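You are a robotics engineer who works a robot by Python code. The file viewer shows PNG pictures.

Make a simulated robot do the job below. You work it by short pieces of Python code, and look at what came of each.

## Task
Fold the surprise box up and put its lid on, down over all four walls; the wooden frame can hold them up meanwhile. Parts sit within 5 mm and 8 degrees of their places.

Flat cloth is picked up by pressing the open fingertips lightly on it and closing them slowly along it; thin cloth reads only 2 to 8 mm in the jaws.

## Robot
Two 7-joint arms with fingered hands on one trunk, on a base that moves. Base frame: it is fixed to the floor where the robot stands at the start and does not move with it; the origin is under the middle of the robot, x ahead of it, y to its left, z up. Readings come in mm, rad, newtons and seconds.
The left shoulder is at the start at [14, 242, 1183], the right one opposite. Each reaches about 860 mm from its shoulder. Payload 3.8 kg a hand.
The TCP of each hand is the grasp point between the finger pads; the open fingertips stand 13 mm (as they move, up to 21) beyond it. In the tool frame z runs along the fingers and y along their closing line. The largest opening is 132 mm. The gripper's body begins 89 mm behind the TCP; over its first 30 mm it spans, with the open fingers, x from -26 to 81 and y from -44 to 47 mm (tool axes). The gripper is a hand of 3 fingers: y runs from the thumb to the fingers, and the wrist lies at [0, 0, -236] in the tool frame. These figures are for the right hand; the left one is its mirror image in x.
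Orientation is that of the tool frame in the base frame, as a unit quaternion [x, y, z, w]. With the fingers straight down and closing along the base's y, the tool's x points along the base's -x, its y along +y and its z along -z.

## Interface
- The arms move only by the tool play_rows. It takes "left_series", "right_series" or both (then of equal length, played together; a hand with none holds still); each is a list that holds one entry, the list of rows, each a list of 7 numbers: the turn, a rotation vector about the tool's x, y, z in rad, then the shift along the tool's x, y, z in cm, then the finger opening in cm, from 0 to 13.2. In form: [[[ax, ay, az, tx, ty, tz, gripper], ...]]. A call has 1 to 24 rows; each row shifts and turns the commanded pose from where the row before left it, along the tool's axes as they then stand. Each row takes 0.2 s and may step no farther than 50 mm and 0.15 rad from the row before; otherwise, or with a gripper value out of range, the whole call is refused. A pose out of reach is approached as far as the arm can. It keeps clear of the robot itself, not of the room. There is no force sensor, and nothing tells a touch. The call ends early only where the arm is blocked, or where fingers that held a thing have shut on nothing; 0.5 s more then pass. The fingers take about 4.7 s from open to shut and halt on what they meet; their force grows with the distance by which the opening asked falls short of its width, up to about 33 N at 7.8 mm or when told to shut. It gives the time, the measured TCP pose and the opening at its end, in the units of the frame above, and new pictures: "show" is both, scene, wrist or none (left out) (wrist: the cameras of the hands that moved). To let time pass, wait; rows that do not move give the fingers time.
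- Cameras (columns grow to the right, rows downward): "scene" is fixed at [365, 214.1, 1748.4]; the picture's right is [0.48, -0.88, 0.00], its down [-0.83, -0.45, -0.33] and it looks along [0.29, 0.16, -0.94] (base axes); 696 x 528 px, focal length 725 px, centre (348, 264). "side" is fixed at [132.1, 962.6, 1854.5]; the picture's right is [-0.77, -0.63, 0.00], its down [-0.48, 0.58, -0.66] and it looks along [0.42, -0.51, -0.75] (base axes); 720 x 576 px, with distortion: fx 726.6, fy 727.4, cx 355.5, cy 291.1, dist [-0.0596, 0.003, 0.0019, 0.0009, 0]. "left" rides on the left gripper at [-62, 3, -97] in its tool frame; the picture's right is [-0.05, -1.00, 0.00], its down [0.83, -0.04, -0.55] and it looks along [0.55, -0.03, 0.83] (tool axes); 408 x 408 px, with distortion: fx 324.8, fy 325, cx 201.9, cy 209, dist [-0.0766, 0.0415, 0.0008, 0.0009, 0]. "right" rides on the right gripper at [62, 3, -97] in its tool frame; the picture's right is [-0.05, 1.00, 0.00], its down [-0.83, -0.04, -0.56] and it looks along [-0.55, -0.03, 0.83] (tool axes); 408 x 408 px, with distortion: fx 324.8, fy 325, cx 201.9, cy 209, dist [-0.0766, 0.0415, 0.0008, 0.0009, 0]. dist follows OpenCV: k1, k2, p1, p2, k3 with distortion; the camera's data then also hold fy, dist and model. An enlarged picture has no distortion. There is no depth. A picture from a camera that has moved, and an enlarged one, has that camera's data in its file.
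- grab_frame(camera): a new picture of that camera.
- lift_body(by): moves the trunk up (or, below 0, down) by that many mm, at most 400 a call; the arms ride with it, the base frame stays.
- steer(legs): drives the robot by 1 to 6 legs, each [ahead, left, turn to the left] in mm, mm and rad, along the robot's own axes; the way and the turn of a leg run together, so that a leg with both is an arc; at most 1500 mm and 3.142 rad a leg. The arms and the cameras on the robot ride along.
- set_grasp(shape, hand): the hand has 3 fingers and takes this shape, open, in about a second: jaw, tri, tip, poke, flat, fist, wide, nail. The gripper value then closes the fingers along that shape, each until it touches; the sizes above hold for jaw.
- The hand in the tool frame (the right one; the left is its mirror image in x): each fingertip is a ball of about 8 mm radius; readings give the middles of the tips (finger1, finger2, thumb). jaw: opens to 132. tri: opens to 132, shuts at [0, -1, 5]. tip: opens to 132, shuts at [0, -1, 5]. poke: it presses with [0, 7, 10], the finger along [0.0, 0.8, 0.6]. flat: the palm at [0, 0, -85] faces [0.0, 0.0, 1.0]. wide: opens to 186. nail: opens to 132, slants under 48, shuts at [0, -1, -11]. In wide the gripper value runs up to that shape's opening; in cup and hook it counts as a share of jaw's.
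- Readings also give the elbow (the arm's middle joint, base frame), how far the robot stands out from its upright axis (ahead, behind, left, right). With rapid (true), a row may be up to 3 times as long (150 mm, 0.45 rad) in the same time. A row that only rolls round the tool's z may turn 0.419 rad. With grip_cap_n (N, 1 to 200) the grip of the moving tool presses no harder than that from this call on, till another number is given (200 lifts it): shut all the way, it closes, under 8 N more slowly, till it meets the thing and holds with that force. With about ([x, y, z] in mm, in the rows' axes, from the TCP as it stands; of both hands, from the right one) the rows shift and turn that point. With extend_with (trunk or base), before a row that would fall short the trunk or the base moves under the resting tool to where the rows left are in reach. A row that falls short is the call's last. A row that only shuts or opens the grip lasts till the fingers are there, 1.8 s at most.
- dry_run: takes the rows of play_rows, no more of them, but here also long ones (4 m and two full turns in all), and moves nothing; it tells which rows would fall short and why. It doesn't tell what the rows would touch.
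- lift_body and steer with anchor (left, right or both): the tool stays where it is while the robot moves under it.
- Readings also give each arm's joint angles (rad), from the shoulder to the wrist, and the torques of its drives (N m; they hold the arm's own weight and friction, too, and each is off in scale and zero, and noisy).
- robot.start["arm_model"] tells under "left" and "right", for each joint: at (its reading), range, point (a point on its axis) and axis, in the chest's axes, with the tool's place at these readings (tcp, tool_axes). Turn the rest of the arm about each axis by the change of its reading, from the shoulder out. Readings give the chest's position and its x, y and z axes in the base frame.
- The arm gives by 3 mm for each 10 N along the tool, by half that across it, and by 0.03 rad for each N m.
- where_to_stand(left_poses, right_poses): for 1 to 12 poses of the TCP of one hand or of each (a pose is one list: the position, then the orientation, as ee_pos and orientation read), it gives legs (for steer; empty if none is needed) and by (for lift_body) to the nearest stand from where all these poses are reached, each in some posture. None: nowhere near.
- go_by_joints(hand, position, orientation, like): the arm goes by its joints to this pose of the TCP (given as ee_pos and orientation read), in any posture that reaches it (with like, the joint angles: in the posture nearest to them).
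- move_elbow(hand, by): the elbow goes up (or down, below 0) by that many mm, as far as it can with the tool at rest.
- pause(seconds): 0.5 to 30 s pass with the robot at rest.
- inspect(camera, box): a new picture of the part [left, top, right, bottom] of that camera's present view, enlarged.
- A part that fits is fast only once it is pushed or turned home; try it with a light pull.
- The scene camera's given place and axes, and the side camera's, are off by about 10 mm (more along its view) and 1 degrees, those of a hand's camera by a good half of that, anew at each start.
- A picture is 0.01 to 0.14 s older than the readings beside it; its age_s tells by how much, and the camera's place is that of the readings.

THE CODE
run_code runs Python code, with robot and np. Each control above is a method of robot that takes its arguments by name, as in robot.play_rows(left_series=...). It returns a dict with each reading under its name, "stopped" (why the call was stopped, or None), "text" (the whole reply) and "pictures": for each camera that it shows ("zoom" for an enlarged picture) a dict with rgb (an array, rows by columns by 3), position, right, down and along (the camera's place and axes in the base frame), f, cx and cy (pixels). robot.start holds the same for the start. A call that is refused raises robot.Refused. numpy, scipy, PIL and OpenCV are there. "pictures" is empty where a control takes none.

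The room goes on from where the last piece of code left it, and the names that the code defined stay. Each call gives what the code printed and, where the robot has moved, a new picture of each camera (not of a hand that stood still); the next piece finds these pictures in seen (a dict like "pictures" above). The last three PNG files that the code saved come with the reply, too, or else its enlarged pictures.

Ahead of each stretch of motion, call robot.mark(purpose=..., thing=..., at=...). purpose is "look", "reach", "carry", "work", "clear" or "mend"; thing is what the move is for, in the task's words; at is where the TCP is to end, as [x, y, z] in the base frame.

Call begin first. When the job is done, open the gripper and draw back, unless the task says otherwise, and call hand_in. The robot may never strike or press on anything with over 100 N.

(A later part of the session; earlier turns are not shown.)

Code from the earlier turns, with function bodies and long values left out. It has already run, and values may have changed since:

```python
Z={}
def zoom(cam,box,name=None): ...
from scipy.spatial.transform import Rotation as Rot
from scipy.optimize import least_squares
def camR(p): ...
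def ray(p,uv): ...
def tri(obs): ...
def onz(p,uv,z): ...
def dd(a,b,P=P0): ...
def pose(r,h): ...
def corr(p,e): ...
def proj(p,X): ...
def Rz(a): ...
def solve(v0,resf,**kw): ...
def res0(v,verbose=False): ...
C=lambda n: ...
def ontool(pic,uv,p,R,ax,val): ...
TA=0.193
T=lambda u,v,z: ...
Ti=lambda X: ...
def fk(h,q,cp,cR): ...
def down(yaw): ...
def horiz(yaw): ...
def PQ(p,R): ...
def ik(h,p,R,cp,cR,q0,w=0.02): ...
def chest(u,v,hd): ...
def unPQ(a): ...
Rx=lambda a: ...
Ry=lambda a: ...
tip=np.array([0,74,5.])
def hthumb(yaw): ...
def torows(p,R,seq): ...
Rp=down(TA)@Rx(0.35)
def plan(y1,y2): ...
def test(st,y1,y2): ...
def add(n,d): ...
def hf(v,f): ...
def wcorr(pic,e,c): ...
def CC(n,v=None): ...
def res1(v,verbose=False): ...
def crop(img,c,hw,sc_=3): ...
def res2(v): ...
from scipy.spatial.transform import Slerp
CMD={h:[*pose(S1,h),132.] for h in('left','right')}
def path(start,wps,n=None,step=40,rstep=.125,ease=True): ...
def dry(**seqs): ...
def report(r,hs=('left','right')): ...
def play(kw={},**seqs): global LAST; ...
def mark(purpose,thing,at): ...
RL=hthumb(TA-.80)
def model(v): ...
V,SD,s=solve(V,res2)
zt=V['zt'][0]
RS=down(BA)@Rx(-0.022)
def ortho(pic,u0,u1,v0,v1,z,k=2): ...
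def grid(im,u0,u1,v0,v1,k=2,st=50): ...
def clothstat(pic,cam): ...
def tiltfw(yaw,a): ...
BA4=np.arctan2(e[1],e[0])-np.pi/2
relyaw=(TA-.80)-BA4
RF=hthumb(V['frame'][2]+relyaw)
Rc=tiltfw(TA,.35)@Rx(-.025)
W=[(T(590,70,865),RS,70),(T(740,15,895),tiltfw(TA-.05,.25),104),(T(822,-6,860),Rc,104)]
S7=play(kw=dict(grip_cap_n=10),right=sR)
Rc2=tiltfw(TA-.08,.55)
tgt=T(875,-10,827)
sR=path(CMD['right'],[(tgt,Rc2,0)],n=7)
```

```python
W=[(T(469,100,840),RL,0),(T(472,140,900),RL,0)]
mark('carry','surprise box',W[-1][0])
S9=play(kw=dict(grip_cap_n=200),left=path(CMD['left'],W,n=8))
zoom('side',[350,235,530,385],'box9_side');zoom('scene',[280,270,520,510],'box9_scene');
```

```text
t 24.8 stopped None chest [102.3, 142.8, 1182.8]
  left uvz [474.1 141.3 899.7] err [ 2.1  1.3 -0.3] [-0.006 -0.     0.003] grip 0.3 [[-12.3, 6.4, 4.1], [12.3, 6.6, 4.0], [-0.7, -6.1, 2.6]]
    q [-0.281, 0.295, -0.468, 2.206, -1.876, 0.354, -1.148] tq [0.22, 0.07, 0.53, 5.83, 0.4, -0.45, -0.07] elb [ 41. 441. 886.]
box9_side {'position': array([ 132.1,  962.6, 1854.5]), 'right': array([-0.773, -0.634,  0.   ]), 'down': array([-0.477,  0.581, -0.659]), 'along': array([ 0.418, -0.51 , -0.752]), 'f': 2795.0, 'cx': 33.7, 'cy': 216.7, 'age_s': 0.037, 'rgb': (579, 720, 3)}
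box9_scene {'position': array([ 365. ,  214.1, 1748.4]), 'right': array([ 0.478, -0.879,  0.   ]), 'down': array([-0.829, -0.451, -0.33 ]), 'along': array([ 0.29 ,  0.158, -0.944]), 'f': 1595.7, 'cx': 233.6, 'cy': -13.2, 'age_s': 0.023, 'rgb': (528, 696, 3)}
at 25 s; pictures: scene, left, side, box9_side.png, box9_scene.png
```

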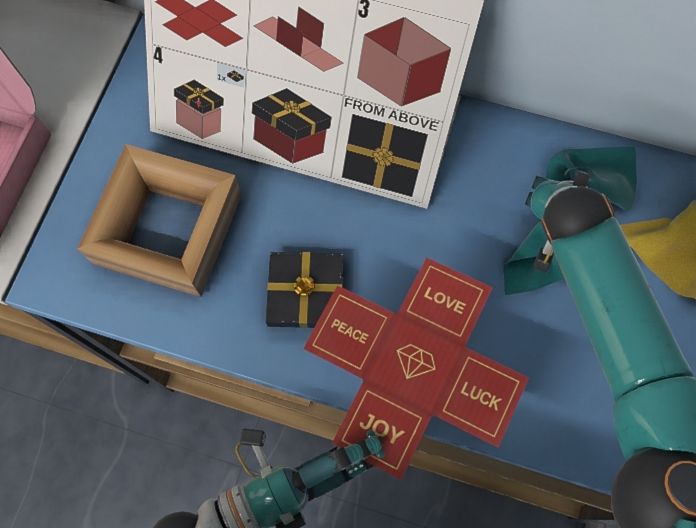

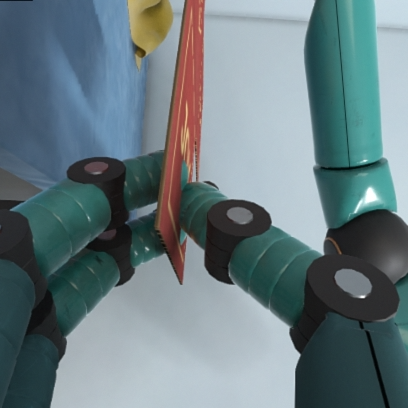

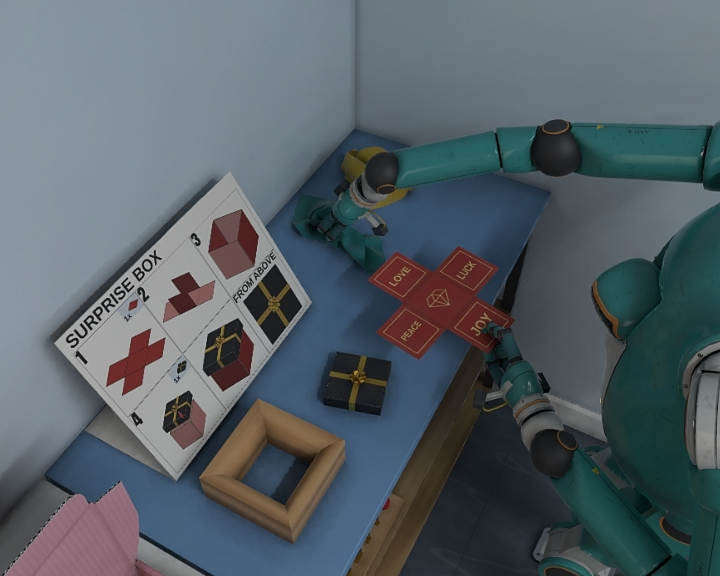

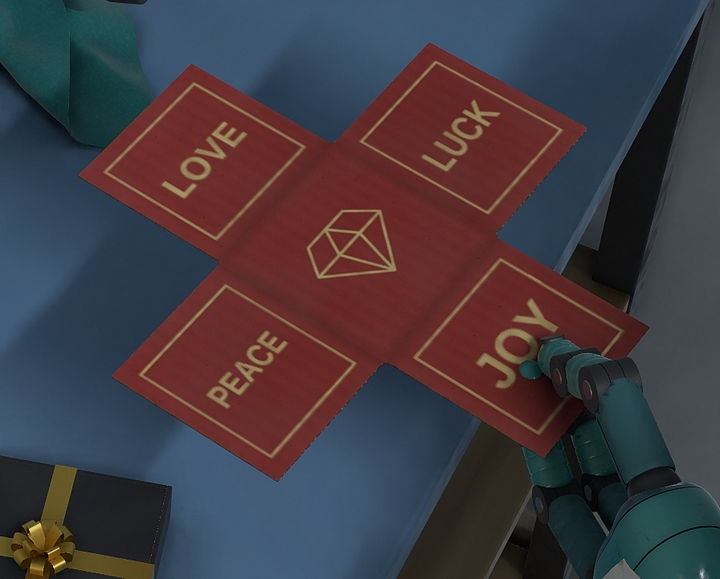

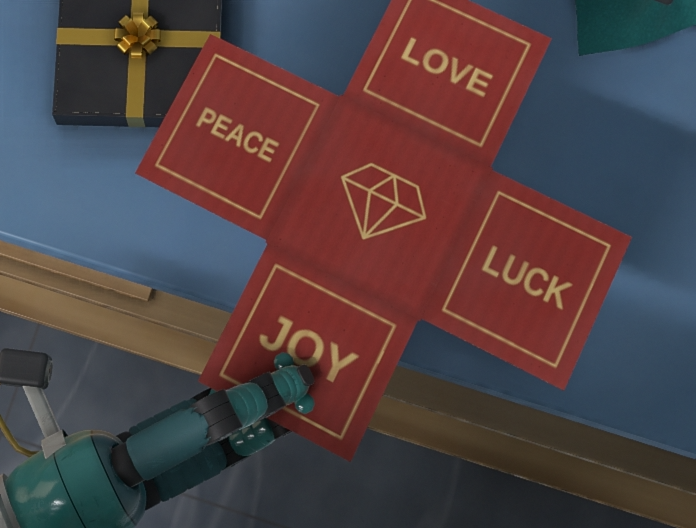

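```python
L_,w_=125.,43.9
BM=dict(love_p=(L_,w_),love_k=(L_,-w_),joy_p=(-L_,w_),joy_k=(-L_,-w_),peace_l=(w_,L_),peace_j=(-w_,L_),luck_j=(-w_,-L_),luck_l=(w_,-L_))
def fitbox(obs,x0):
    def f(x):
        R=Rot.from_rotvec(x[3:]).as_matrix()
        return np.concatenate([proj(CC(n),x[:3]+R@[*BM[k],0])[0]-uv for n,d in obs.items() for k,uv in d.items()])
    s=least_squares(f,x0,x_scale='jac');print('rms',np.sqrt(np.mean(s.fun**2)))
    return s.x[:3],Rot.from_rotvec(s.x[3:]).as_matrix()
o9={'box9_scene':dict(love_k=(551,38),peace_l=(211,36),peace_j=(135,174),joy_p=(198,380),joy_k=(351,462),luck_j=(565,390),luck_l=(631,237)),
    'box9_side':dict(love_p=(79,175),love_k=(191,64),peace_l=(112,376),peace_j=(278,481),joy_p=(543,458),joy_k=(649,327),luck_j=(587,128),luck_l=(430,42))}
for k in o9['box9_scene']:
    X,e=tri([(CC(n),o9[n][k]) for n in o9]);print(k,Ti(X),e)
pb,Rb=fitbox(o9,np.r_[T(580,120,900),0,0,0])
print(Ti(pb),Ti(Rot.from_matrix(Rb).as_rotvec()))
```

```text
love_k [693.13   57.628 909.583] [0.074 0.074]
peace_l [641.618 236.659 900.3  ] [0.472 0.472]
peace_j [555.177 252.075 898.708] [0.109 0.109]
joy_p [462.145 186.225 897.214] [0.169 0.169]
joy_k [446.929  99.444 900.875] [0.096 0.096]
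luck_j [513.182   5.55  907.977] [0.005 0.005]
luck_l [598.797  -8.251 911.763] [0.156 0.156]
rms 0.837850775934982
[577.422 121.54  903.933] [-0.046 -0.025  0.022]
at 25 s; pictures: none, as the robot has not moved
```

```python
pl,Rl=pose(S9,'left');pl=(pl+CMD['left'][0])/2
relp,relR=Rb.T@(pl-pb),Rb.T@CMD['left'][1]
FC=np.array([*V['frame'][:2],0]);FA=V['frame'][2];FH=V['frame'][4]
def tool_for_box(p,R): return p+R@relp,R@relR
pt,Rt=tool_for_box(FC+[0,0,zt+FH+28],Rz(FA))
hd=S9['robot x, y, heading'][2];stepv=Rz(hd)@[80,0,0]
sL=path(CMD['left'],[(pt-stepv,Rt,0)],n=13)
print(dry(left=sL+[(pt-stepv-[0,0,26],Rt,0),(pt-stepv-[0,0,26]-Rt[:,2]*60,Rt,40),(FC+[0,0,890]-stepv-Rp@tip,Rp,132)]))
mark('carry','surprise box',pt-stepv)
S10=play(left=sL)
if not S10['stopped']:
    mark('mend','teal cloth',CMD['right'][0]+stepv)
    S11=robot.steer(legs=[[80,0,0]]);print(S11['text'])
```

```text
every row is in reach
left fingertips at the last pose, as now bent (base frame): [[517.0, 546.0, 914.0], [493.0, 541.0, 914.0], [507.0, 533.0, 919.0]]
t 27.9 stopped None chest [102.3, 144.4, 1182.8]
  left uvz [494.8 498.8 888.5] err [ 1.3 -1.8 -0.8] [-0.006  0.003  0.002] grip 0.3 [[-12.3, 6.4, 4.1], [12.3, 6.6, 4.0], [-0.7, -6.1, 2.6]]
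    q [-0.377, 0.59, 0.344, 1.826, -0.871, 0.867, -1.632] tq [-1.0, 6.42, 4.54, 4.74, 0.67, -0.02, 0.1] elb [ 22. 547. 944.]
time_s: 29.5
left_ee_pos: [467.2, 600.6, 888.1]
left_orientation: [-0.388, 0.611, -0.578, 0.376]
left_grip_width: 0.3
left_shape: jaw
left_fingertips: [[-12.3, 6.4, 4.1], [12.3, 6.6, 4.0], [-0.7, -6.1, 2.6]]
left_joint angles: [-0.379, 0.588, 0.344, 1.826, -0.871, 0.867, -1.632]
left_joint torques: [-0.55, 6.56, 4.59, 4.36, 0.69, 0.11, 0.06]
left_elbow: [-5.9, 556.3, 944.8]
right_ee_pos: [936.3, 174.0, 827.9]
right_orientation: [-0.055, 0.96, 0.014, 0.273]
right_grip_width: 5.1
right_shape: jaw
right_fingertips: [[11.5, 4.1, 4.6], [-12.6, 3.4, 4.4], [-0.4, -13.8, 3.1]]
right_joint angles: [1.408, 0.325, -1.299, 0.534, 1.089, -0.876, -0.826]
right_joint torques: [18.18, 4.69, 3.18, -1.55, -0.44, 0.66, -0.04]
right_elbow: [572.7, 2.0, 1107.6]
trunk travel left (down, up): [-481.0, 0.0]
robot x, y, heading: [196.8, 162.5, 0.196]
stands out: [752.0, 280.0, 567.0, 315.0]
chest position: [179.5, 159.6, 1184.4]
chest axes: [[0.973, 0.1957, -0.1225], [-0.1972, 0.9804, 0.0], [0.1201, 0.0242, 0.9925]]
at 29 s; pictures: scene, right, left, side
```

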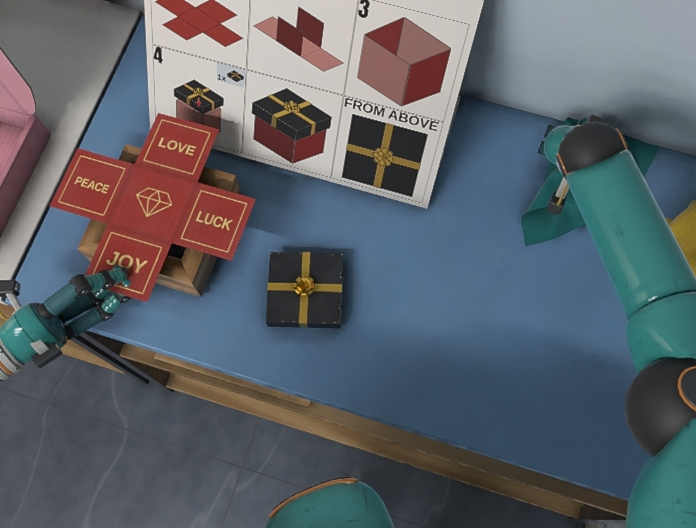

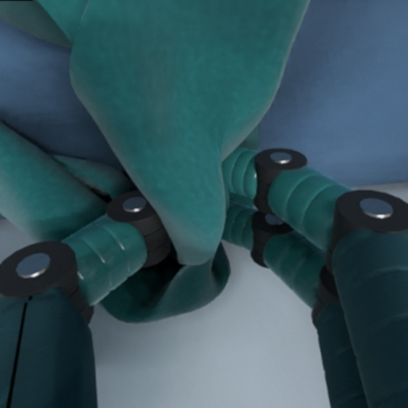

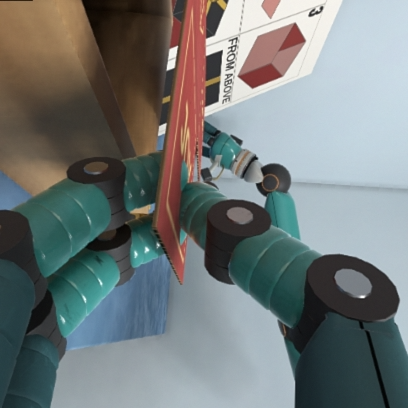

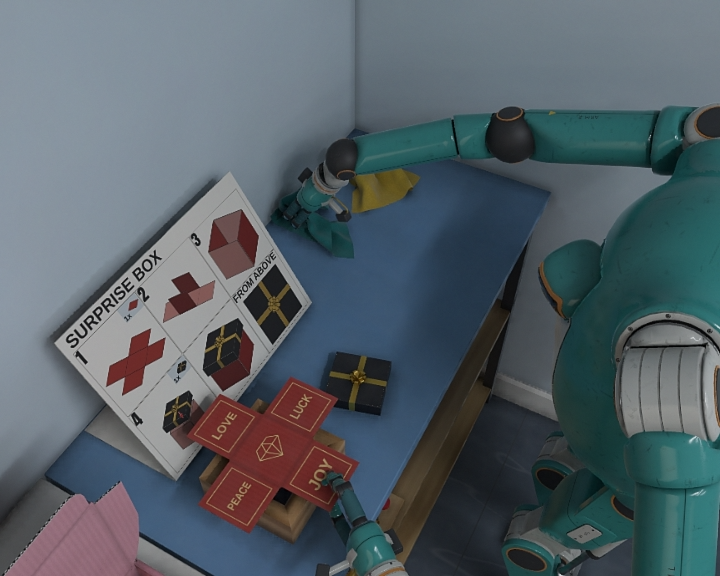

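```python
for h in CMD: CMD[h][0]=CMD[h][0]+T(79,1.2,0)
p0=CMD['right'][0]
a=p0+[0,0,-4]
sR=[(p0+[0,0,-2],Rc2,15),(a,Rc2,30),(a,Rc2,72)]
sR+=path(sR[-1],[(a+T(-22,0,50),Rc2,80),(a+T(-110,15,110),tiltfw(TA,.4),80)],n=8)
print(dry(right=sR))
mark('clear','teal cloth',sR[-1][0])
S12=play(right=sR)
zoom('side',[175,365,375,550],'box12_side');zoom('scene',[40,100,270,315],'box12_scene');
```

```text
every row is in reach
right fingertips at the last pose, as now bent (base frame): [[817.0, 171.0, 925.0], [839.0, 174.0, 935.0], [831.0, 155.0, 931.0]]
t 32.7 stopped None chest [181.0, 159.2, 1183.4]
  right uvz [843.8   3.5 932.5] err [-0.2 -2.7 -0.5] [-0.003 -0.002 -0.006] grip 77.9 [[12.1, 48.3, 5.6], [-11.9, 48.3, 5.0], [-0.1, -48.5, 3.5]]
    q [1.48, 0.724, -1.264, 1.388, 1.168, -1.285, -0.543] tq [16.32, 4.86, 6.48, -1.63, -0.34, 0.47, -0.14] elb [ 558. -220. 1172.]
box12_side {'position': array([ 132.1,  962.6, 1854.5]), 'right': array([-0.773, -0.634,  0.   ]), 'down': array([-0.477,  0.581, -0.659]), 'along': array([ 0.418, -0.51 , -0.752]), 'f': 2245.0, 'cx': 611.8, 'cy': -228.1, 'age_s': 0.019, 'rgb': (579, 720, 3)}
box12_scene {'position': array([ 365. ,  214.1, 1748.4]), 'right': array([ 0.478, -0.879,  0.   ]), 'down': array([-0.829, -0.451, -0.33 ]), 'along': array([ 0.29 ,  0.158, -0.944]), 'f': 1781.3, 'cx': 822.0, 'cy': 402.8, 'age_s': 0.039, 'rgb': (528, 696, 3)}
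at 33 s; pictures: scene, right, side, box12_side.png, box12_scene.png
```

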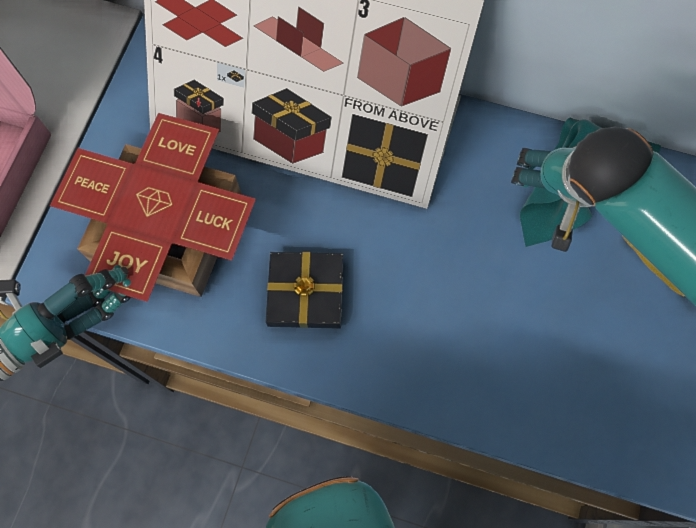

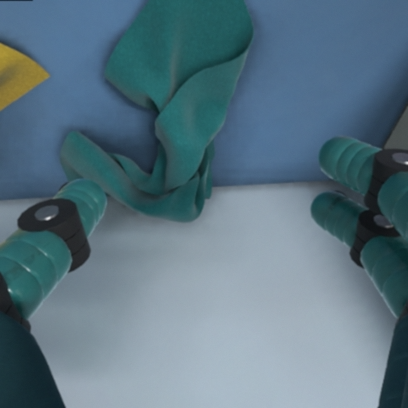

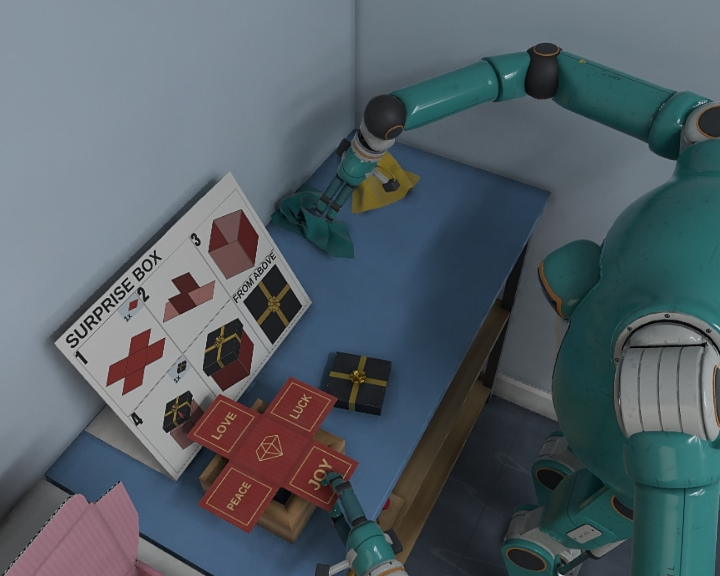

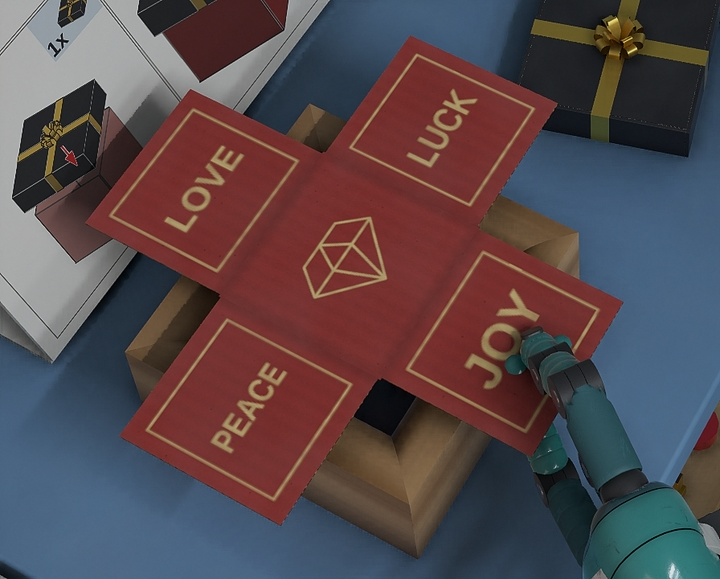

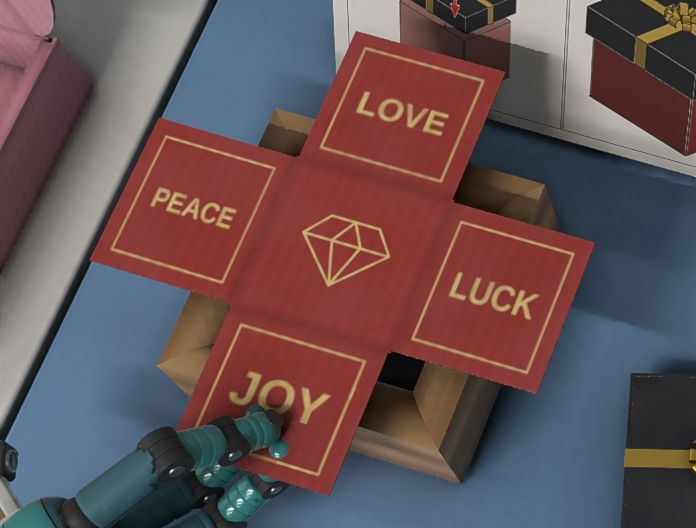

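```python
o12={'box12_scene':dict(love_p=(356,31),love_k=(504,70),peace_l=(160,118),peace_j=(90,260),luck_j=(538,392),luck_l=(594,242),joy_k=(330,495)),
    'box12_side':dict(love_p=(86,221),love_k=(190,89),peace_l=(121,436),peace_j=(281,524),joy_p=(530,457),joy_k=(623,302),luck_j=(557,104),luck_l=(411,36))}
pb,Rb=fitbox(o12,np.r_[T(680,500,890),0,0,.2])
print(Ti(pb),Ti(Rot.from_matrix(Rb@Rz(-FA)).as_rotvec()),'frame',Ti(FC),zt+FH)
for k in o12['box12_scene']:
    X,e=tri([(CC(n),o12[n][k]) for n in o12]);print(k,Rz(-FA)@(X-FC),e)
P=model(V)
print(proj(CC('box12_scene'),np.array([P[k] for k in('f1','f2','f3','f4')])))
```

```text
rms 0.9680645908032159
[680.63  499.676 889.195] [-0.004 -0.008 -0.001] frame [679.58  500.255   0.   ] 861.7712202124638
love_p [125.422  42.587 890.244] [0.263 0.263]
love_k [125.847 -43.94  890.916] [0.267 0.267]
peace_l [ 44.645 124.019 888.946] [0.128 0.128]
peace_j [-42.871 124.195 889.845] [0.04 0.04]
luck_j [ -42.259 -125.64   889.341] [0.307 0.307]
luck_l [  44.188 -125.17   891.029] [0.322 0.322]
joy_k [-123.844  -44.405  887.417] [0.083 0.083]
[[275.895 108.145]
 [545.194 184.996]
 [438.742 450.917]
 [157.193 365.425]]
at 33 s; pictures: none, as the robot has not moved
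```

```python
dl=FC+[0,0,zt+FH+1.8]-pb
pt=CMD['left'][0]+dl;Rt=CMD['left'][1]
mark('carry','surprise box',pt)
S13=play(left=path(CMD['left'],[(pt,Rt,0)],n=5))
back=pt+T(-52,14,2)
mark('clear','surprise box',back)
sL=[(pt,Rt,30)]+path((pt,Rt,30),[(back,Rt,50)],n=4)
S14=play(left=sL)
zoom('side',[175,365,375,550],'box14_side');zoom('scene',[40,100,270,315],'box14_scene');
```

```text
t 34.7 stopped None chest [181.1, 159.2, 1183.4]
  left uvz [572.3 500.8 862.5] err [ 0.9 -1.5 -1.1] [-0.003 -0.001  0.004] grip 0.3 [[-12.3, 6.4, 4.1], [12.3, 6.6, 4.0], [-0.7, -6.1, 2.6]]
    q [-0.354, 0.553, 0.328, 1.752, -0.873, 0.908, -1.696] tq [-0.76, 7.4, 4.45, 4.32, 0.84, 0.31, -0.02] elb [106. 540. 935.]
t 37.1 stopped None chest [181.2, 159.2, 1183.4]
  left uvz [522.1 515.4 864.3] err [ 2.7 -0.9 -1.3] [-0.003 -0.001  0.004] grip 50.0 [[-12.3, 33.4, 5.5], [12.4, 33.7, 4.9], [0.0, -34.5, 3.7]]
    q [-0.478, 0.525, 0.405, 1.782, -0.819, 1.0, -1.745] tq [-1.88, 7.1, 4.4, 3.67, 0.81, 0.26, 0.0] elb [ 68. 528. 949.]
box14_side {'position': array([ 132.1,  962.6, 1854.5]), 'right': array([-0.773, -0.634,  0.   ]), 'down': array([-0.477,  0.581, -0.659]), 'along': array([ 0.418, -0.51 , -0.752]), 'f': 2245.0, 'cx': 611.8, 'cy': -228.1, 'age_s': 0.019, 'rgb': (579, 720, 3)}
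box14_scene {'position': array([ 365. ,  214.1, 1748.4]), 'right': array([ 0.478, -0.879,  0.   ]), 'down': array([-0.829, -0.451, -0.33 ]), 'along': array([ 0.29 ,  0.158, -0.944]), 'f': 1781.3, 'cx': 822.0, 'cy': 402.8, 'age_s': 0.038, 'rgb': (528, 696, 3)}
at 37 s; pictures: scene, left, side, box14_side.png, box14_scene.png
```

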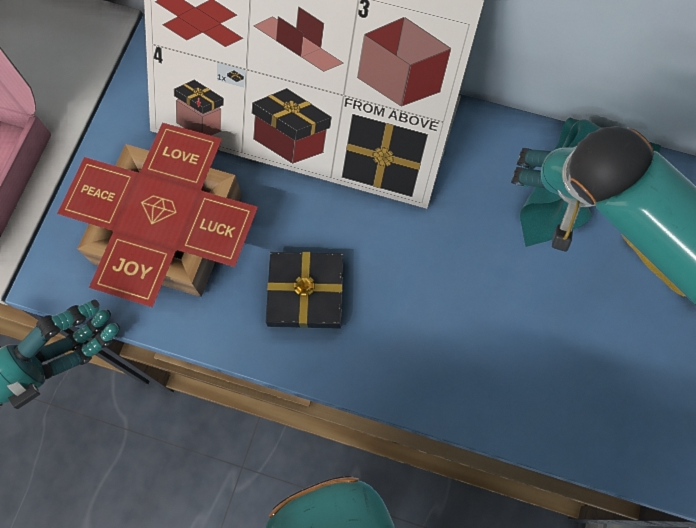

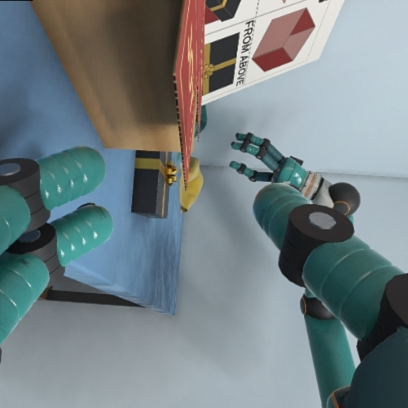

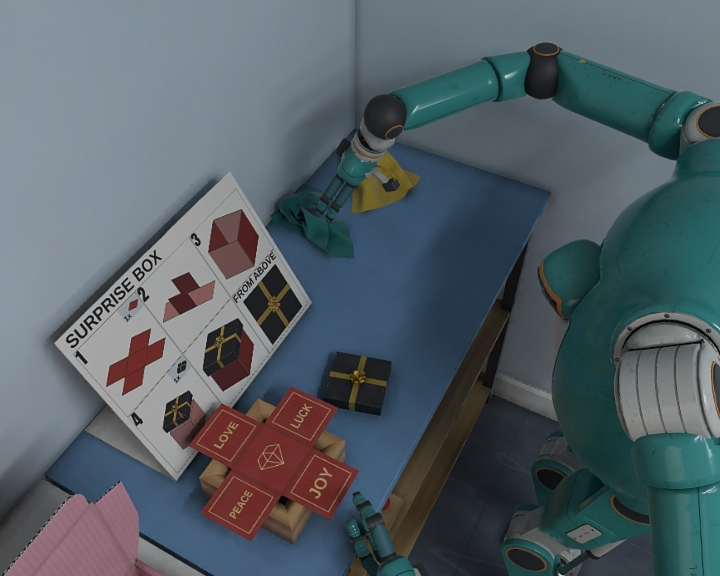

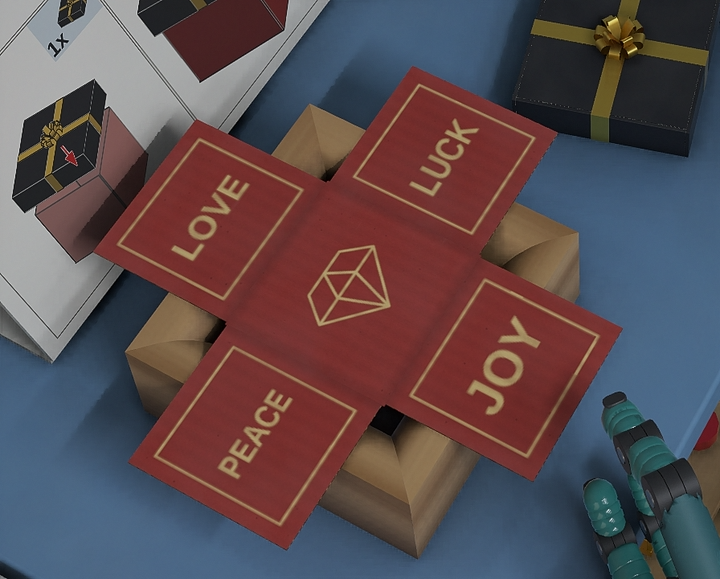

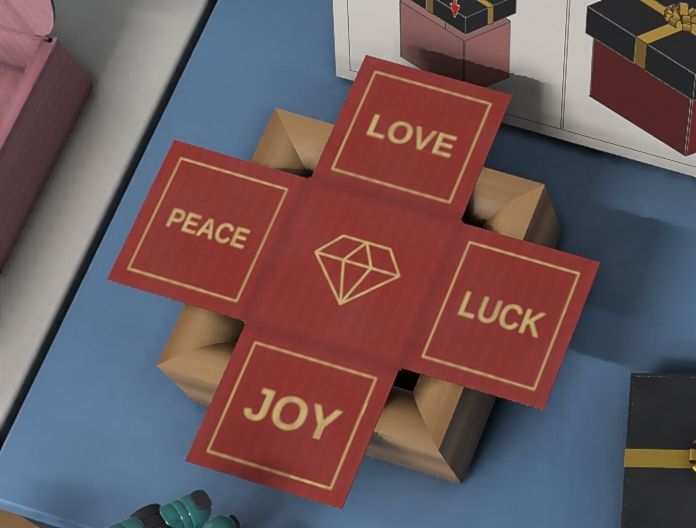

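```python
o14={'box14_scene':dict(love_p=(366,55),love_k=(511,95),peace_l=(175,140),peace_j=(107,279),luck_j=(544,410),luck_l=(599,262),joy_k=(342,509),joy_p=(186,462)),
    'box14_side':dict(love_p=(94,251),love_k=(197,120),peace_l=(129,462),peace_j=(286,550),joy_p=(531,482),joy_k=(622,329),luck_j=(557,133),luck_l=(414,66))}
pb,Rb=fitbox(o14,np.r_[T(680,500,863),0,0,.2])
print(Rz(-FA)@(pb-FC),Ti(Rot.from_matrix(Rb@Rz(-FA)).as_rotvec()))
def handballs(g,h='left'):
    y=g/2+8.5;f=(y-8)/66;B=[]
    for x,s in((12,1),(-12,1),(0,-1)):
        ch=np.array([[x,s*y,5,8.5],[x,s*(20+50*f),-12-3*f,10],[x,s*(42+17*f),-41-6*f,11.5],[x,s*34,-90,13]])
        for a,b in zip(ch,ch[1:]): B+=[a+(b-a)*t for t in(0,.5,1)]
    sx=-1 if h=='left' else 1
    B+=[[sx*70,3,-103,19],[0,20,-115,30],[0,-20,-115,30],[-sx*35,0,-140,22],[0,0,-180,42],[0,0,-236,42]]
    return np.array(B,float)
def boxd(P,c,yaw,hs):
    q=np.abs((P-c)@Rz(yaw))-hs;return np.linalg.norm(np.maximum(q,0),axis=1)+np.minimum(q.max(1),0)
LC=np.array([*V['lid'][:2],0]);LA=V['lid'][2]
OB=dict(table=(T(760,300,780),TA,[250,600,20.3]),frame=(FC+[0,0,831],FA,[80,80,31]),s1=(FC+[0,0,862.5],FA,[125,44,1]),s2=(FC+[0,0,862.5],FA,[44,125,1]),lid=(LC+[0,0,820],LA,[49,49,20]))
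def clear(seq,h='left',ob=None):
    out={}
    for k,o in (ob or OB).items():
        out[k]=np.array([(boxd(p+handballs(g,h)[:,:3]@R.T,*o)-handballs(g,h)[:,3]).min() for p,R,g in seq]).round().astype(int)
        print(k,out[k])
Rp=down(FA)@Rx(0.35)
tip=np.array([0,73.5,5.])
sl=Slerp([0,1],Rot.from_matrix([CMD['left'][1],Rp]))
pre=FC+[0,0,863.3+8+14]-Rp@tip
W=[(T(520,505,925),sl(.25).as_matrix(),75),(T(600,465,955),sl(.68).as_matrix(),115),(pre+[0,0,18],sl(.96).as_matrix(),132),(pre,Rp,132)]
sL=path(CMD['left'],W,n=22)
clear(sL)
sR=path(CMD['right'],[(T(610,100,905),tiltfw(TA+1.35,.6),80)],n=22)
print(dry(left=sL,right=sR))
print(dry(left=sL+[(pre-[0,0,78],Rp,132)]))
print(np.abs(np.array(torows(*CMD['left'][:2],sL))).max(0))
```

```text
rms 0.8367296213230777
[  0.838   0.158 862.99 ] [ 0.    -0.004  0.   ]
table [ 24  35  46  55  63  69  73  77  81  85  89  93  96  98  99 100  99  98  96  94  90  76]
frame [62 63 64 64 65 67 68 66 61 55 48 42 39 39 38 38 38 36 34 32 28 14]
s1 [25 21 19 19 21 24 26 26 26 26 30 30 32 34 36 36 36 35 33 30 27 13]
s2 [100 100 100 100 101 102 102 100  94  86  76  66  57  49  43  39  37  35  33  30  27  13]
lid [191 192 193 195 197 199 201 201 200 196 190 183 176 168 160 151 141 132 124 116 108  89]
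every row is in reach
left fingertips at the last pose, as now bent (base frame): [[592.0, 586.0, 898.0], [569.0, 582.0, 898.0], [593.0, 523.0, 922.0]]
right fingertips at the last pose, as now bent (base frame): [[531.0, 210.0, 894.0], [532.0, 230.0, 907.0], [628.0, 216.0, 902.0]]
every row is in reach
left fingertips at the last pose, as now bent (base frame): [[592.0, 586.0, 820.0], [569.0, 581.0, 820.0], [593.0, 522.0, 844.0]]
[ 0.061  0.046  0.033  1.513  1.03   1.543 13.2  ]
at 37 s; pictures: scene, side
```

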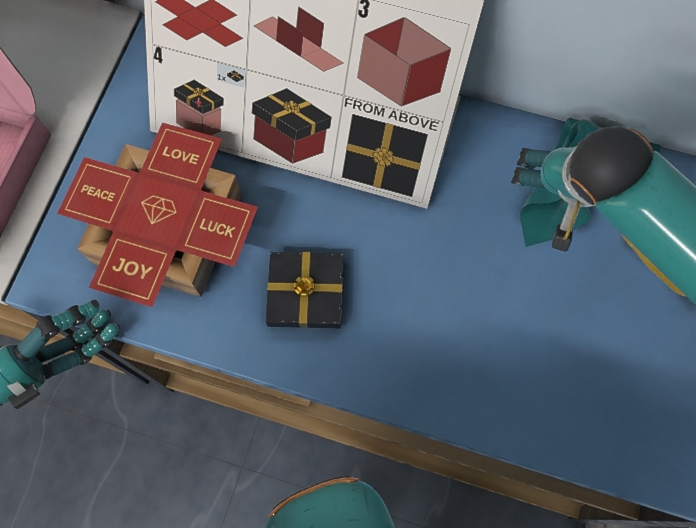

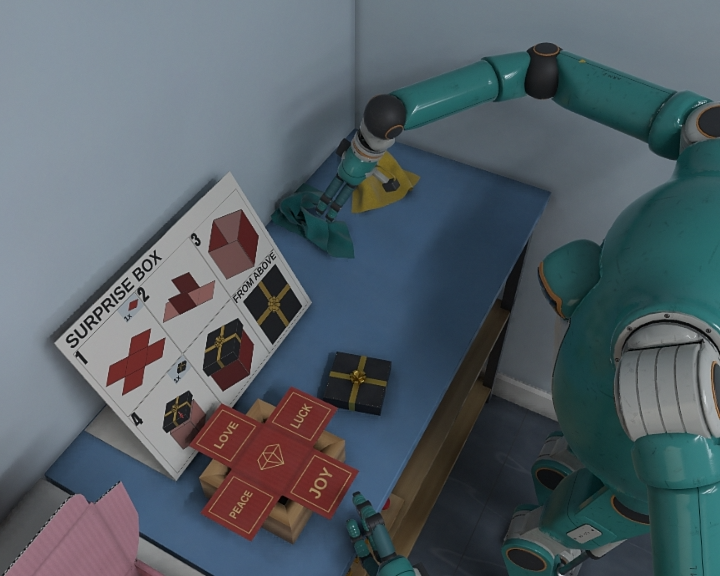

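```python
sL=path(CMD['left'],W,n=18);sR=path(CMD['right'],[(T(610,100,905),tiltfw(TA+1.35,.6),80)],n=18)
mark('reach','surprise box',pre)
S15=play(left=sL,right=sR)
```

```text
t 41.7 stopped None chest [180.6, 159.1, 1183.8]
  left uvz [681.6 432.9 913. ] err [ 1.8 -0.  -2.2] [-0.003  0.006  0.006] grip 132.2 [[-11.8, 73.6, 5.4], [12.1, 74.0, 5.2], [0.4, -75.0, 4.5]]
    q [0.831, 1.194, -0.606, 1.632, -1.487, 1.494, -1.056] tq [11.7, 9.15, 6.59, 0.93, 0.3, -0.11, 0.02] elb [ 408.  632. 1115.]
  right uvz [610.4 100.3 905.2] err [0.4 0.3 0.2] [-0.003 -0.002 -0.001] grip 78.3 [[12.1, 48.3, 5.6], [-11.9, 48.3, 5.0], [-0.1, -48.5, 3.5]]
    q [1.274, 1.002, -1.311, 2.124, 1.304, -0.831, -1.497] tq [13.01, 3.7, 6.17, -0.69, -0.32, 0.61, -0.04] elb [ 501. -311. 1151.]
at 42 s; pictures: scene, right, left, side
```

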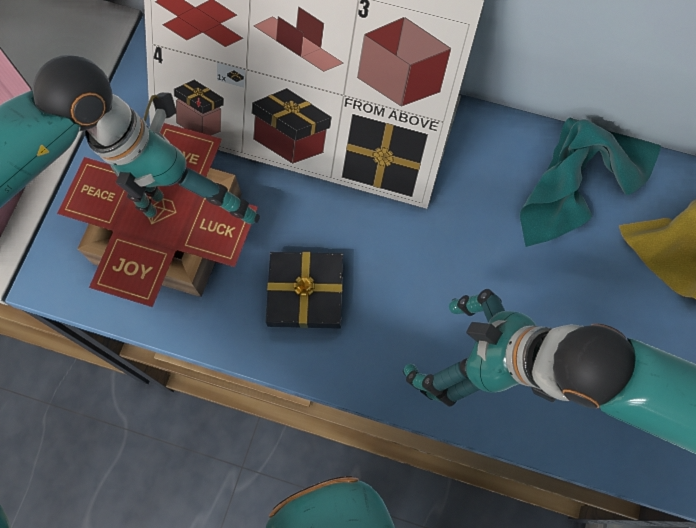

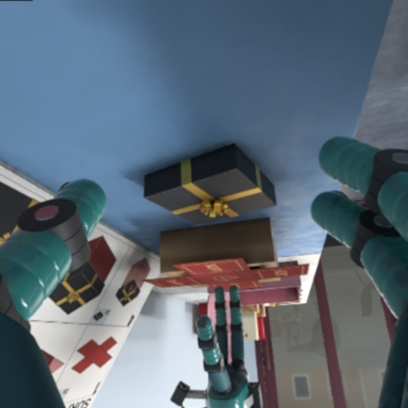

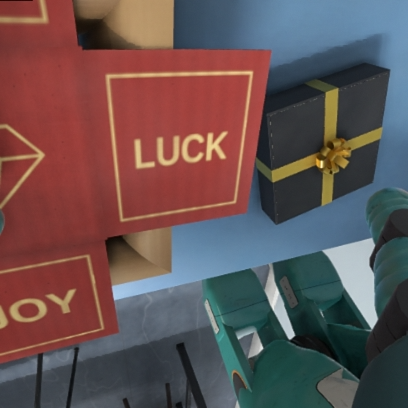

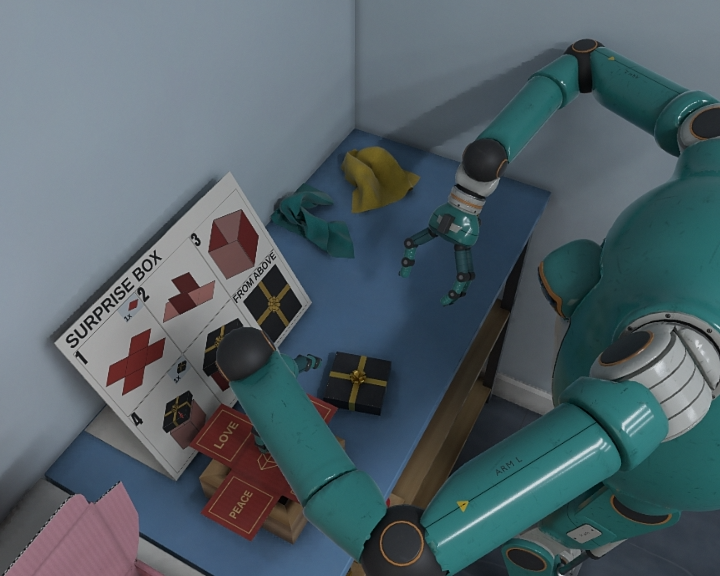

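```python
Z['s15_left']=seen['left'];Z['s15_right']=seen['right']
clothstat(seen['scene'],'scene');clothstat(seen['side'],'side')
tgt=pre+T(-.5,0,-52)
mark('work','surprise box',tgt)
S16=play(left=path(CMD['left'],[(tgt,Rp,132)],n=11))
zoom('scene',[40,100,270,315],'box16_scene');zoom('right',[140,205,310,345],'box16_right');
```

```text
scene centroid [899.971 -25.6  ] area 18996.25 axis -20.626859685603403 [33.745 97.427]
side centroid [902.753 -34.198] area 20863.5 axis -3.6550937374845223 [41.235 91.984]
t 44.2 stopped None chest [180.7, 159.0, 1183.7]
  left uvz [681.5 433.2 862. ] err [ 2.2  0.3 -1.2] [0.005 0.004 0.004] grip 132.1 [[-11.8, 73.6, 5.4], [12.1, 74.0, 5.2], [0.4, -75.0, 4.5]]
    q [0.775, 1.145, -0.648, 1.59, -1.55, 1.417, -1.103] tq [10.35, 8.95, 6.51, 1.15, 0.34, -0.14, -0.03] elb [ 407.  627. 1089.]
box16_scene {'position': array([ 365. ,  214.1, 1748.4]), 'right': array([ 0.478, -0.879,  0.   ]), 'down': array([-0.829, -0.451, -0.33 ]), 'along': array([ 0.29 ,  0.158, -0.944]), 'f': 1781.3, 'cx': 822.0, 'cy': 402.8, 'age_s': 0.021, 'rgb': (528, 696, 3)}
box16_right {'position': array([573.5, 109. , 949.5]), 'right': array([-0.997,  0.073,  0.027]), 'down': array([0.052, 0.373, 0.926]), 'along': array([ 0.057,  0.925, -0.376]), 'f': 766.8, 'cx': 148.3, 'cy': 45.5, 'age_s': 0.044, 'rgb': (408, 408, 3)}
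at 44 s; pictures: scene, left, side, box16_scene.png, box16_right.png
```

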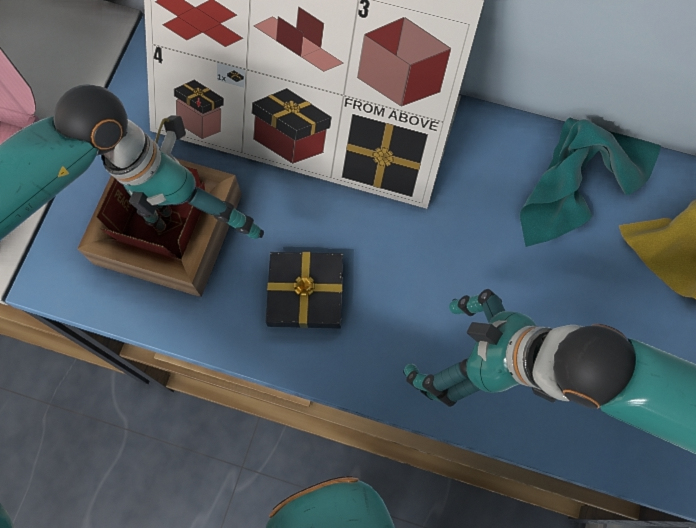

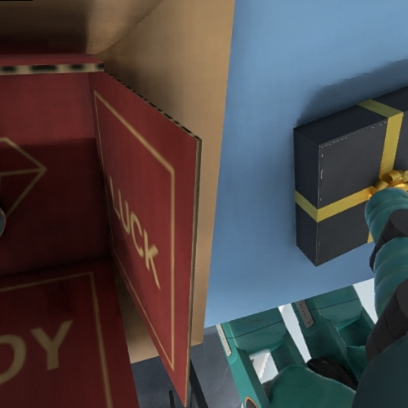

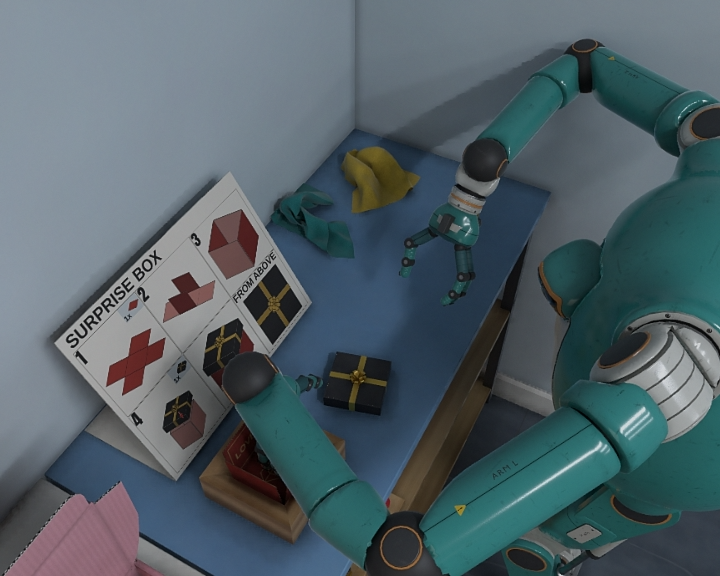

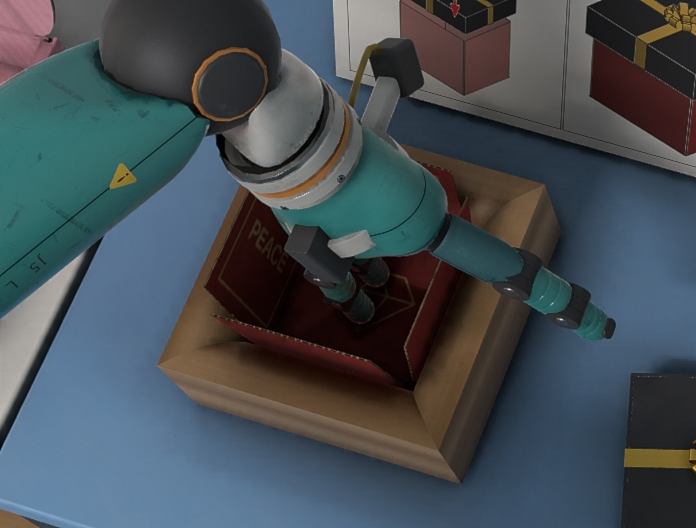

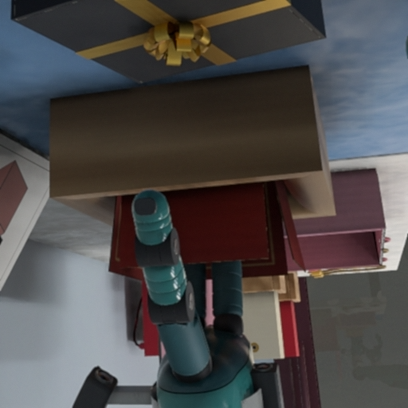

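```python
tgt=CMD['left'][0]+T(-1.2,0,-24)
mark('work','surprise box',tgt)
S17=play(left=path(CMD['left'],[(tgt,Rp,132)],n=7))
zoom('scene',[70,140,250,300],'box17_scene');zoom('right',[150,215,290,315],'box17_right');
```

```text
t 46.0 stopped None chest [180.3, 158.9, 1183.3]
  left uvz [679.9 433.6 838.5] err [ 1.8  0.7 -0.7] [0.001 0.003 0.006] grip 131.3 [[-11.8, 73.6, 5.4], [12.1, 74.0, 5.2], [0.4, -75.0, 4.5]]
    q [0.747, 1.122, -0.663, 1.567, -1.574, 1.379, -1.127] tq [11.08, 7.96, 5.68, 1.22, 0.26, 0.02, 0.05] elb [ 404.  623. 1084.]
box17_scene {'position': array([ 365. ,  214.1, 1748.4]), 'right': array([ 0.478, -0.879,  0.   ]), 'down': array([-0.829, -0.451, -0.33 ]), 'along': array([ 0.29 ,  0.158, -0.944]), 'f': 2393.6, 'cx': 968.4, 'cy': 409.2, 'age_s': 0.02, 'rgb': (528, 696, 3)}
box17_right {'position': array([573.2, 107.6, 951.2]), 'right': array([-0.997,  0.072,  0.026]), 'down': array([0.052, 0.374, 0.926]), 'along': array([ 0.057,  0.925, -0.376]), 'f': 936.1, 'cx': 151.1, 'cy': 40.8, 'age_s': 0.043, 'rgb': (408, 408, 3)}
at 46 s; pictures: scene, left, side, box17_scene.png, box17_right.png
```

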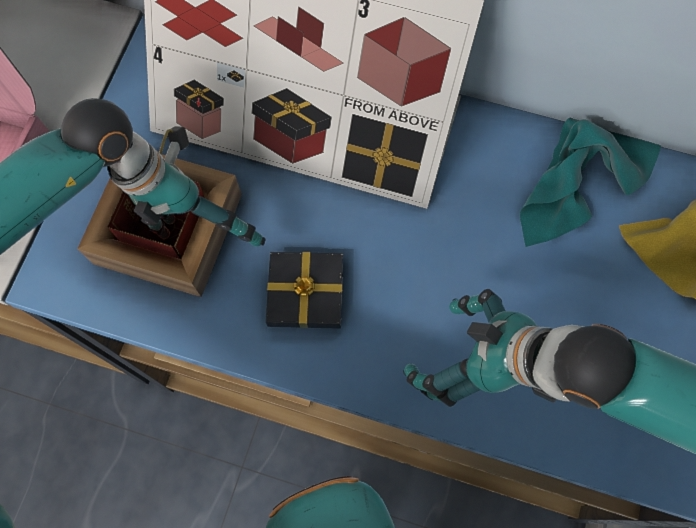

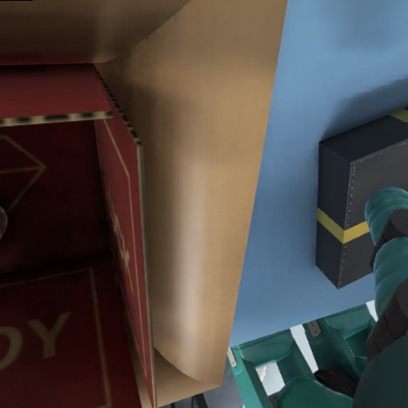

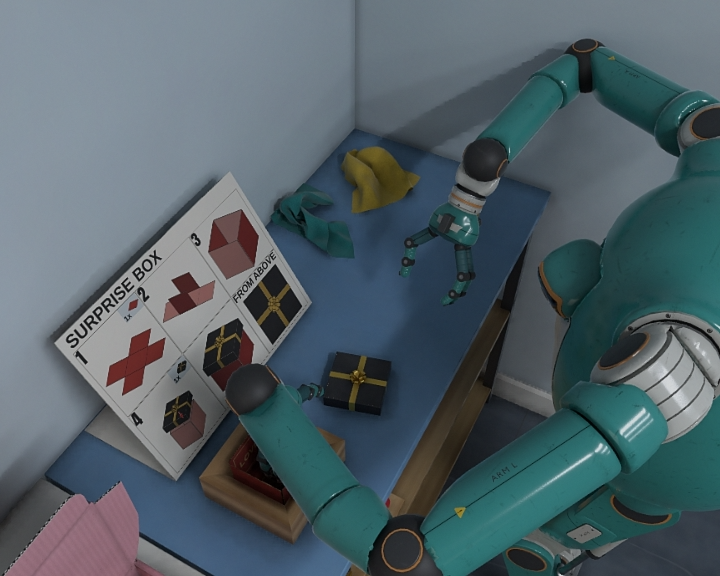

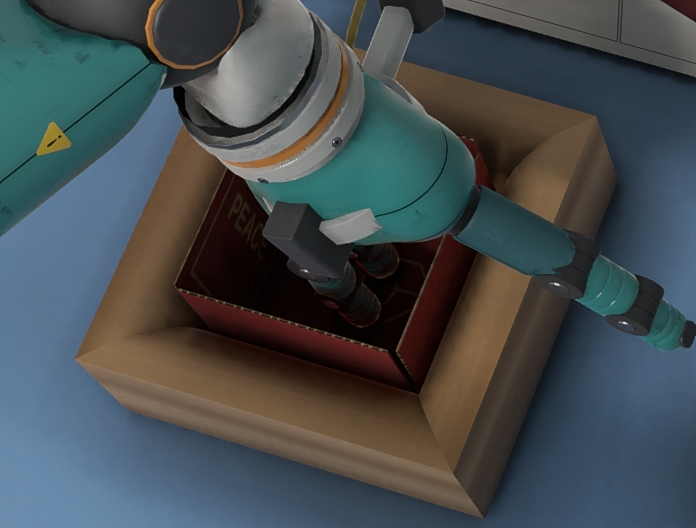

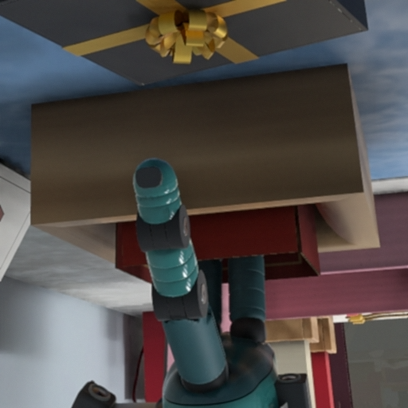

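```python
tgt=CMD['left'][0]+T(0,0,-2.5)
mark('work','surprise box',tgt)
S18=play(left=path(CMD['left'],[(tgt,Rp,132)],n=2))
```

```text
t 46.6 stopped None chest [180.1, 158.6, 1183.3]
  left uvz [680.2 431.4 839.5] err [ 2.1 -1.5  2.8] [0.003 0.005 0.006] grip 131.6 [[-11.8, 73.6, 5.4], [12.1, 74.0, 5.2], [0.4, -75.0, 4.5]]
    q [0.749, 1.121, -0.667, 1.567, -1.578, 1.381, -1.122] tq [9.41, 7.62, 4.08, 1.19, -0.06, -0.04, -0.02] elb [ 404.  624. 1079.]
at 47 s; pictures: scene, side
```

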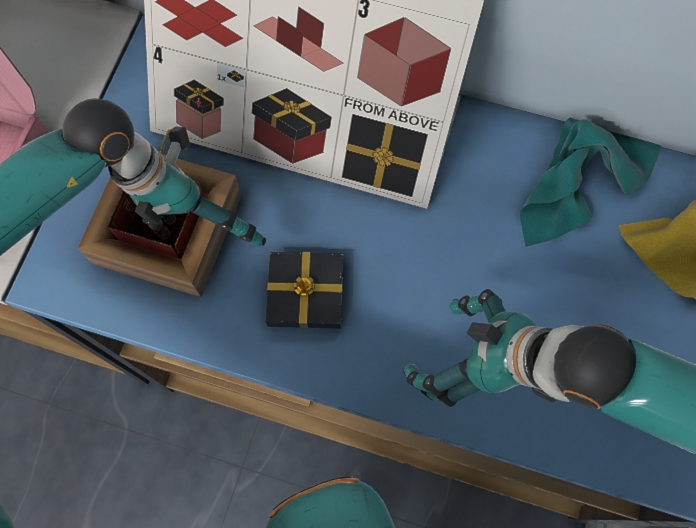

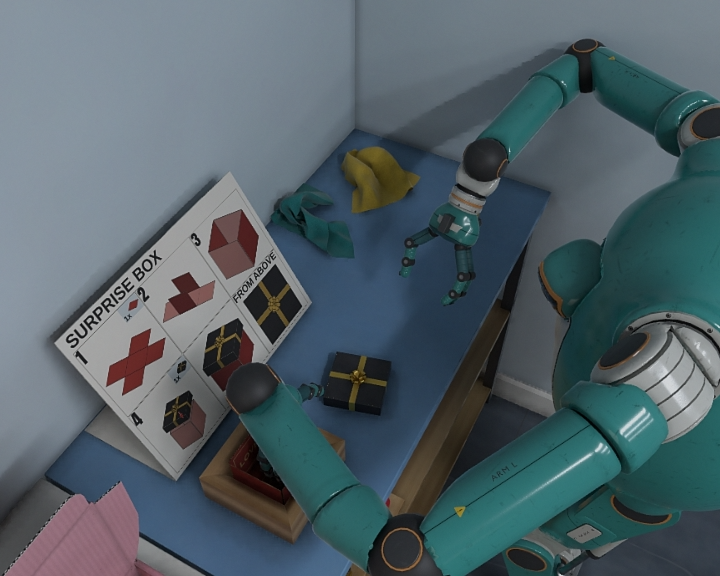

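```python
OB2=dict(table=OB['table'],frame=OB['frame'],lid=(LC+[0,0,812.6],LA,[49,49,12.4]))
for i,(x,y) in enumerate([(1,0),(-1,0),(0,1),(0,-1)]): OB2['w%d'%i]=(FC+Rz(FA)@[45*x,45*y,841],FA,[1 if x else 45,1 if y else 45,41.5])
p0=CMD['left'][0];RG=down(LA);sl=Slerp([0,1],Rot.from_matrix([Rp,RG]))
gl=LC+[0,0,819]+T(-1.2,0,0)
W=[(p0+[0,0,95],Rp,132),(T(668,375,945),sl(.45).as_matrix(),132),(gl+T(2,8,75),sl(.95).as_matrix(),126),(gl+[0,0,30],RG,120),(gl,RG,114)]
sL=path(CMD['left'],W,n=20);clear(sL,ob=OB2);print(dry(left=sL))
mark('reach','lid',gl)
S19=play(left=sL)
zoom('scene',[95,155,215,270],'box19_scene');zoom('side',[210,405,335,520],'box19_side');
```

```text
table [ 16  33  50  65  79  89  98 106 114 117 115 107  97  86  74  60  44  31  18   5]
frame [-37 -29 -12   3  17  28  36  45  52  56  53  48  48  50  51  52  55  56  58  59]
lid [ 44  61  77  93 106 117 121 123 123 119 111  98  82  67  54  40  26  15   9   6]
w0 [ 22  23  24  24  26  29  35  44  54  63  73  85  98 108 114 118 121 122 122 123]
w1 [19 20 20 21 22 26 29 31 35 39 47 58 68 77 82 87 90 92 93 94]
w2 [ 28  29  30  32  35  37  43  60  83 103 121 138 154 165 171 176 179 180 182 183]
w3 [36 36 36 36 37 39 40 34 32 37 44 54 66 75 81 86 89 90 92 93]
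every row is in reach
left fingertips at the last pose, as now bent (base frame): [[560.0, 476.0, 813.0], [538.0, 465.0, 813.0], [617.0, 339.0, 815.0]]
t 51.1 stopped None chest [180.1, 157.4, 1183.1]
  left uvz [651.2 283.9 831.9] err [ 3.7 -2.6 12.9] [0.043 0.022 0.005] grip 111.2 [[-11.8, 58.7, 6.8], [12.1, 67.4, 4.1], [-0.2, -59.2, 6.1]]
    q [1.052, 0.794, -1.012, 1.773, -1.948, 1.648, -0.188] tq [2.08, 5.96, -1.35, -2.32, -0.62, -0.47, -0.08] elb [ 496.  528. 1070.]
box19_scene {'position': array([ 365. ,  214.1, 1748.4]), 'right': array([ 0.478, -0.879,  0.   ]), 'down': array([-0.829, -0.451, -0.33 ]), 'along': array([ 0.29 ,  0.158, -0.944]), 'f': 3330.2, 'cx': 1234.1, 'cy': 500.5, 'age_s': 0.037, 'rgb': (528, 696, 3)}
box19_side {'position': array([ 132.1,  962.6, 1854.5]), 'right': array([-0.773, -0.634,  0.   ]), 'down': array([-0.477,  0.581, -0.659]), 'along': array([ 0.418, -0.51 , -0.752]), 'f': 3611.4, 'cx': 775.5, 'cy': -565.7, 'age_s': 0.017, 'rgb': (579, 720, 3)}
at 51 s; pictures: scene, left, side, box19_scene.png, box19_side.png
```

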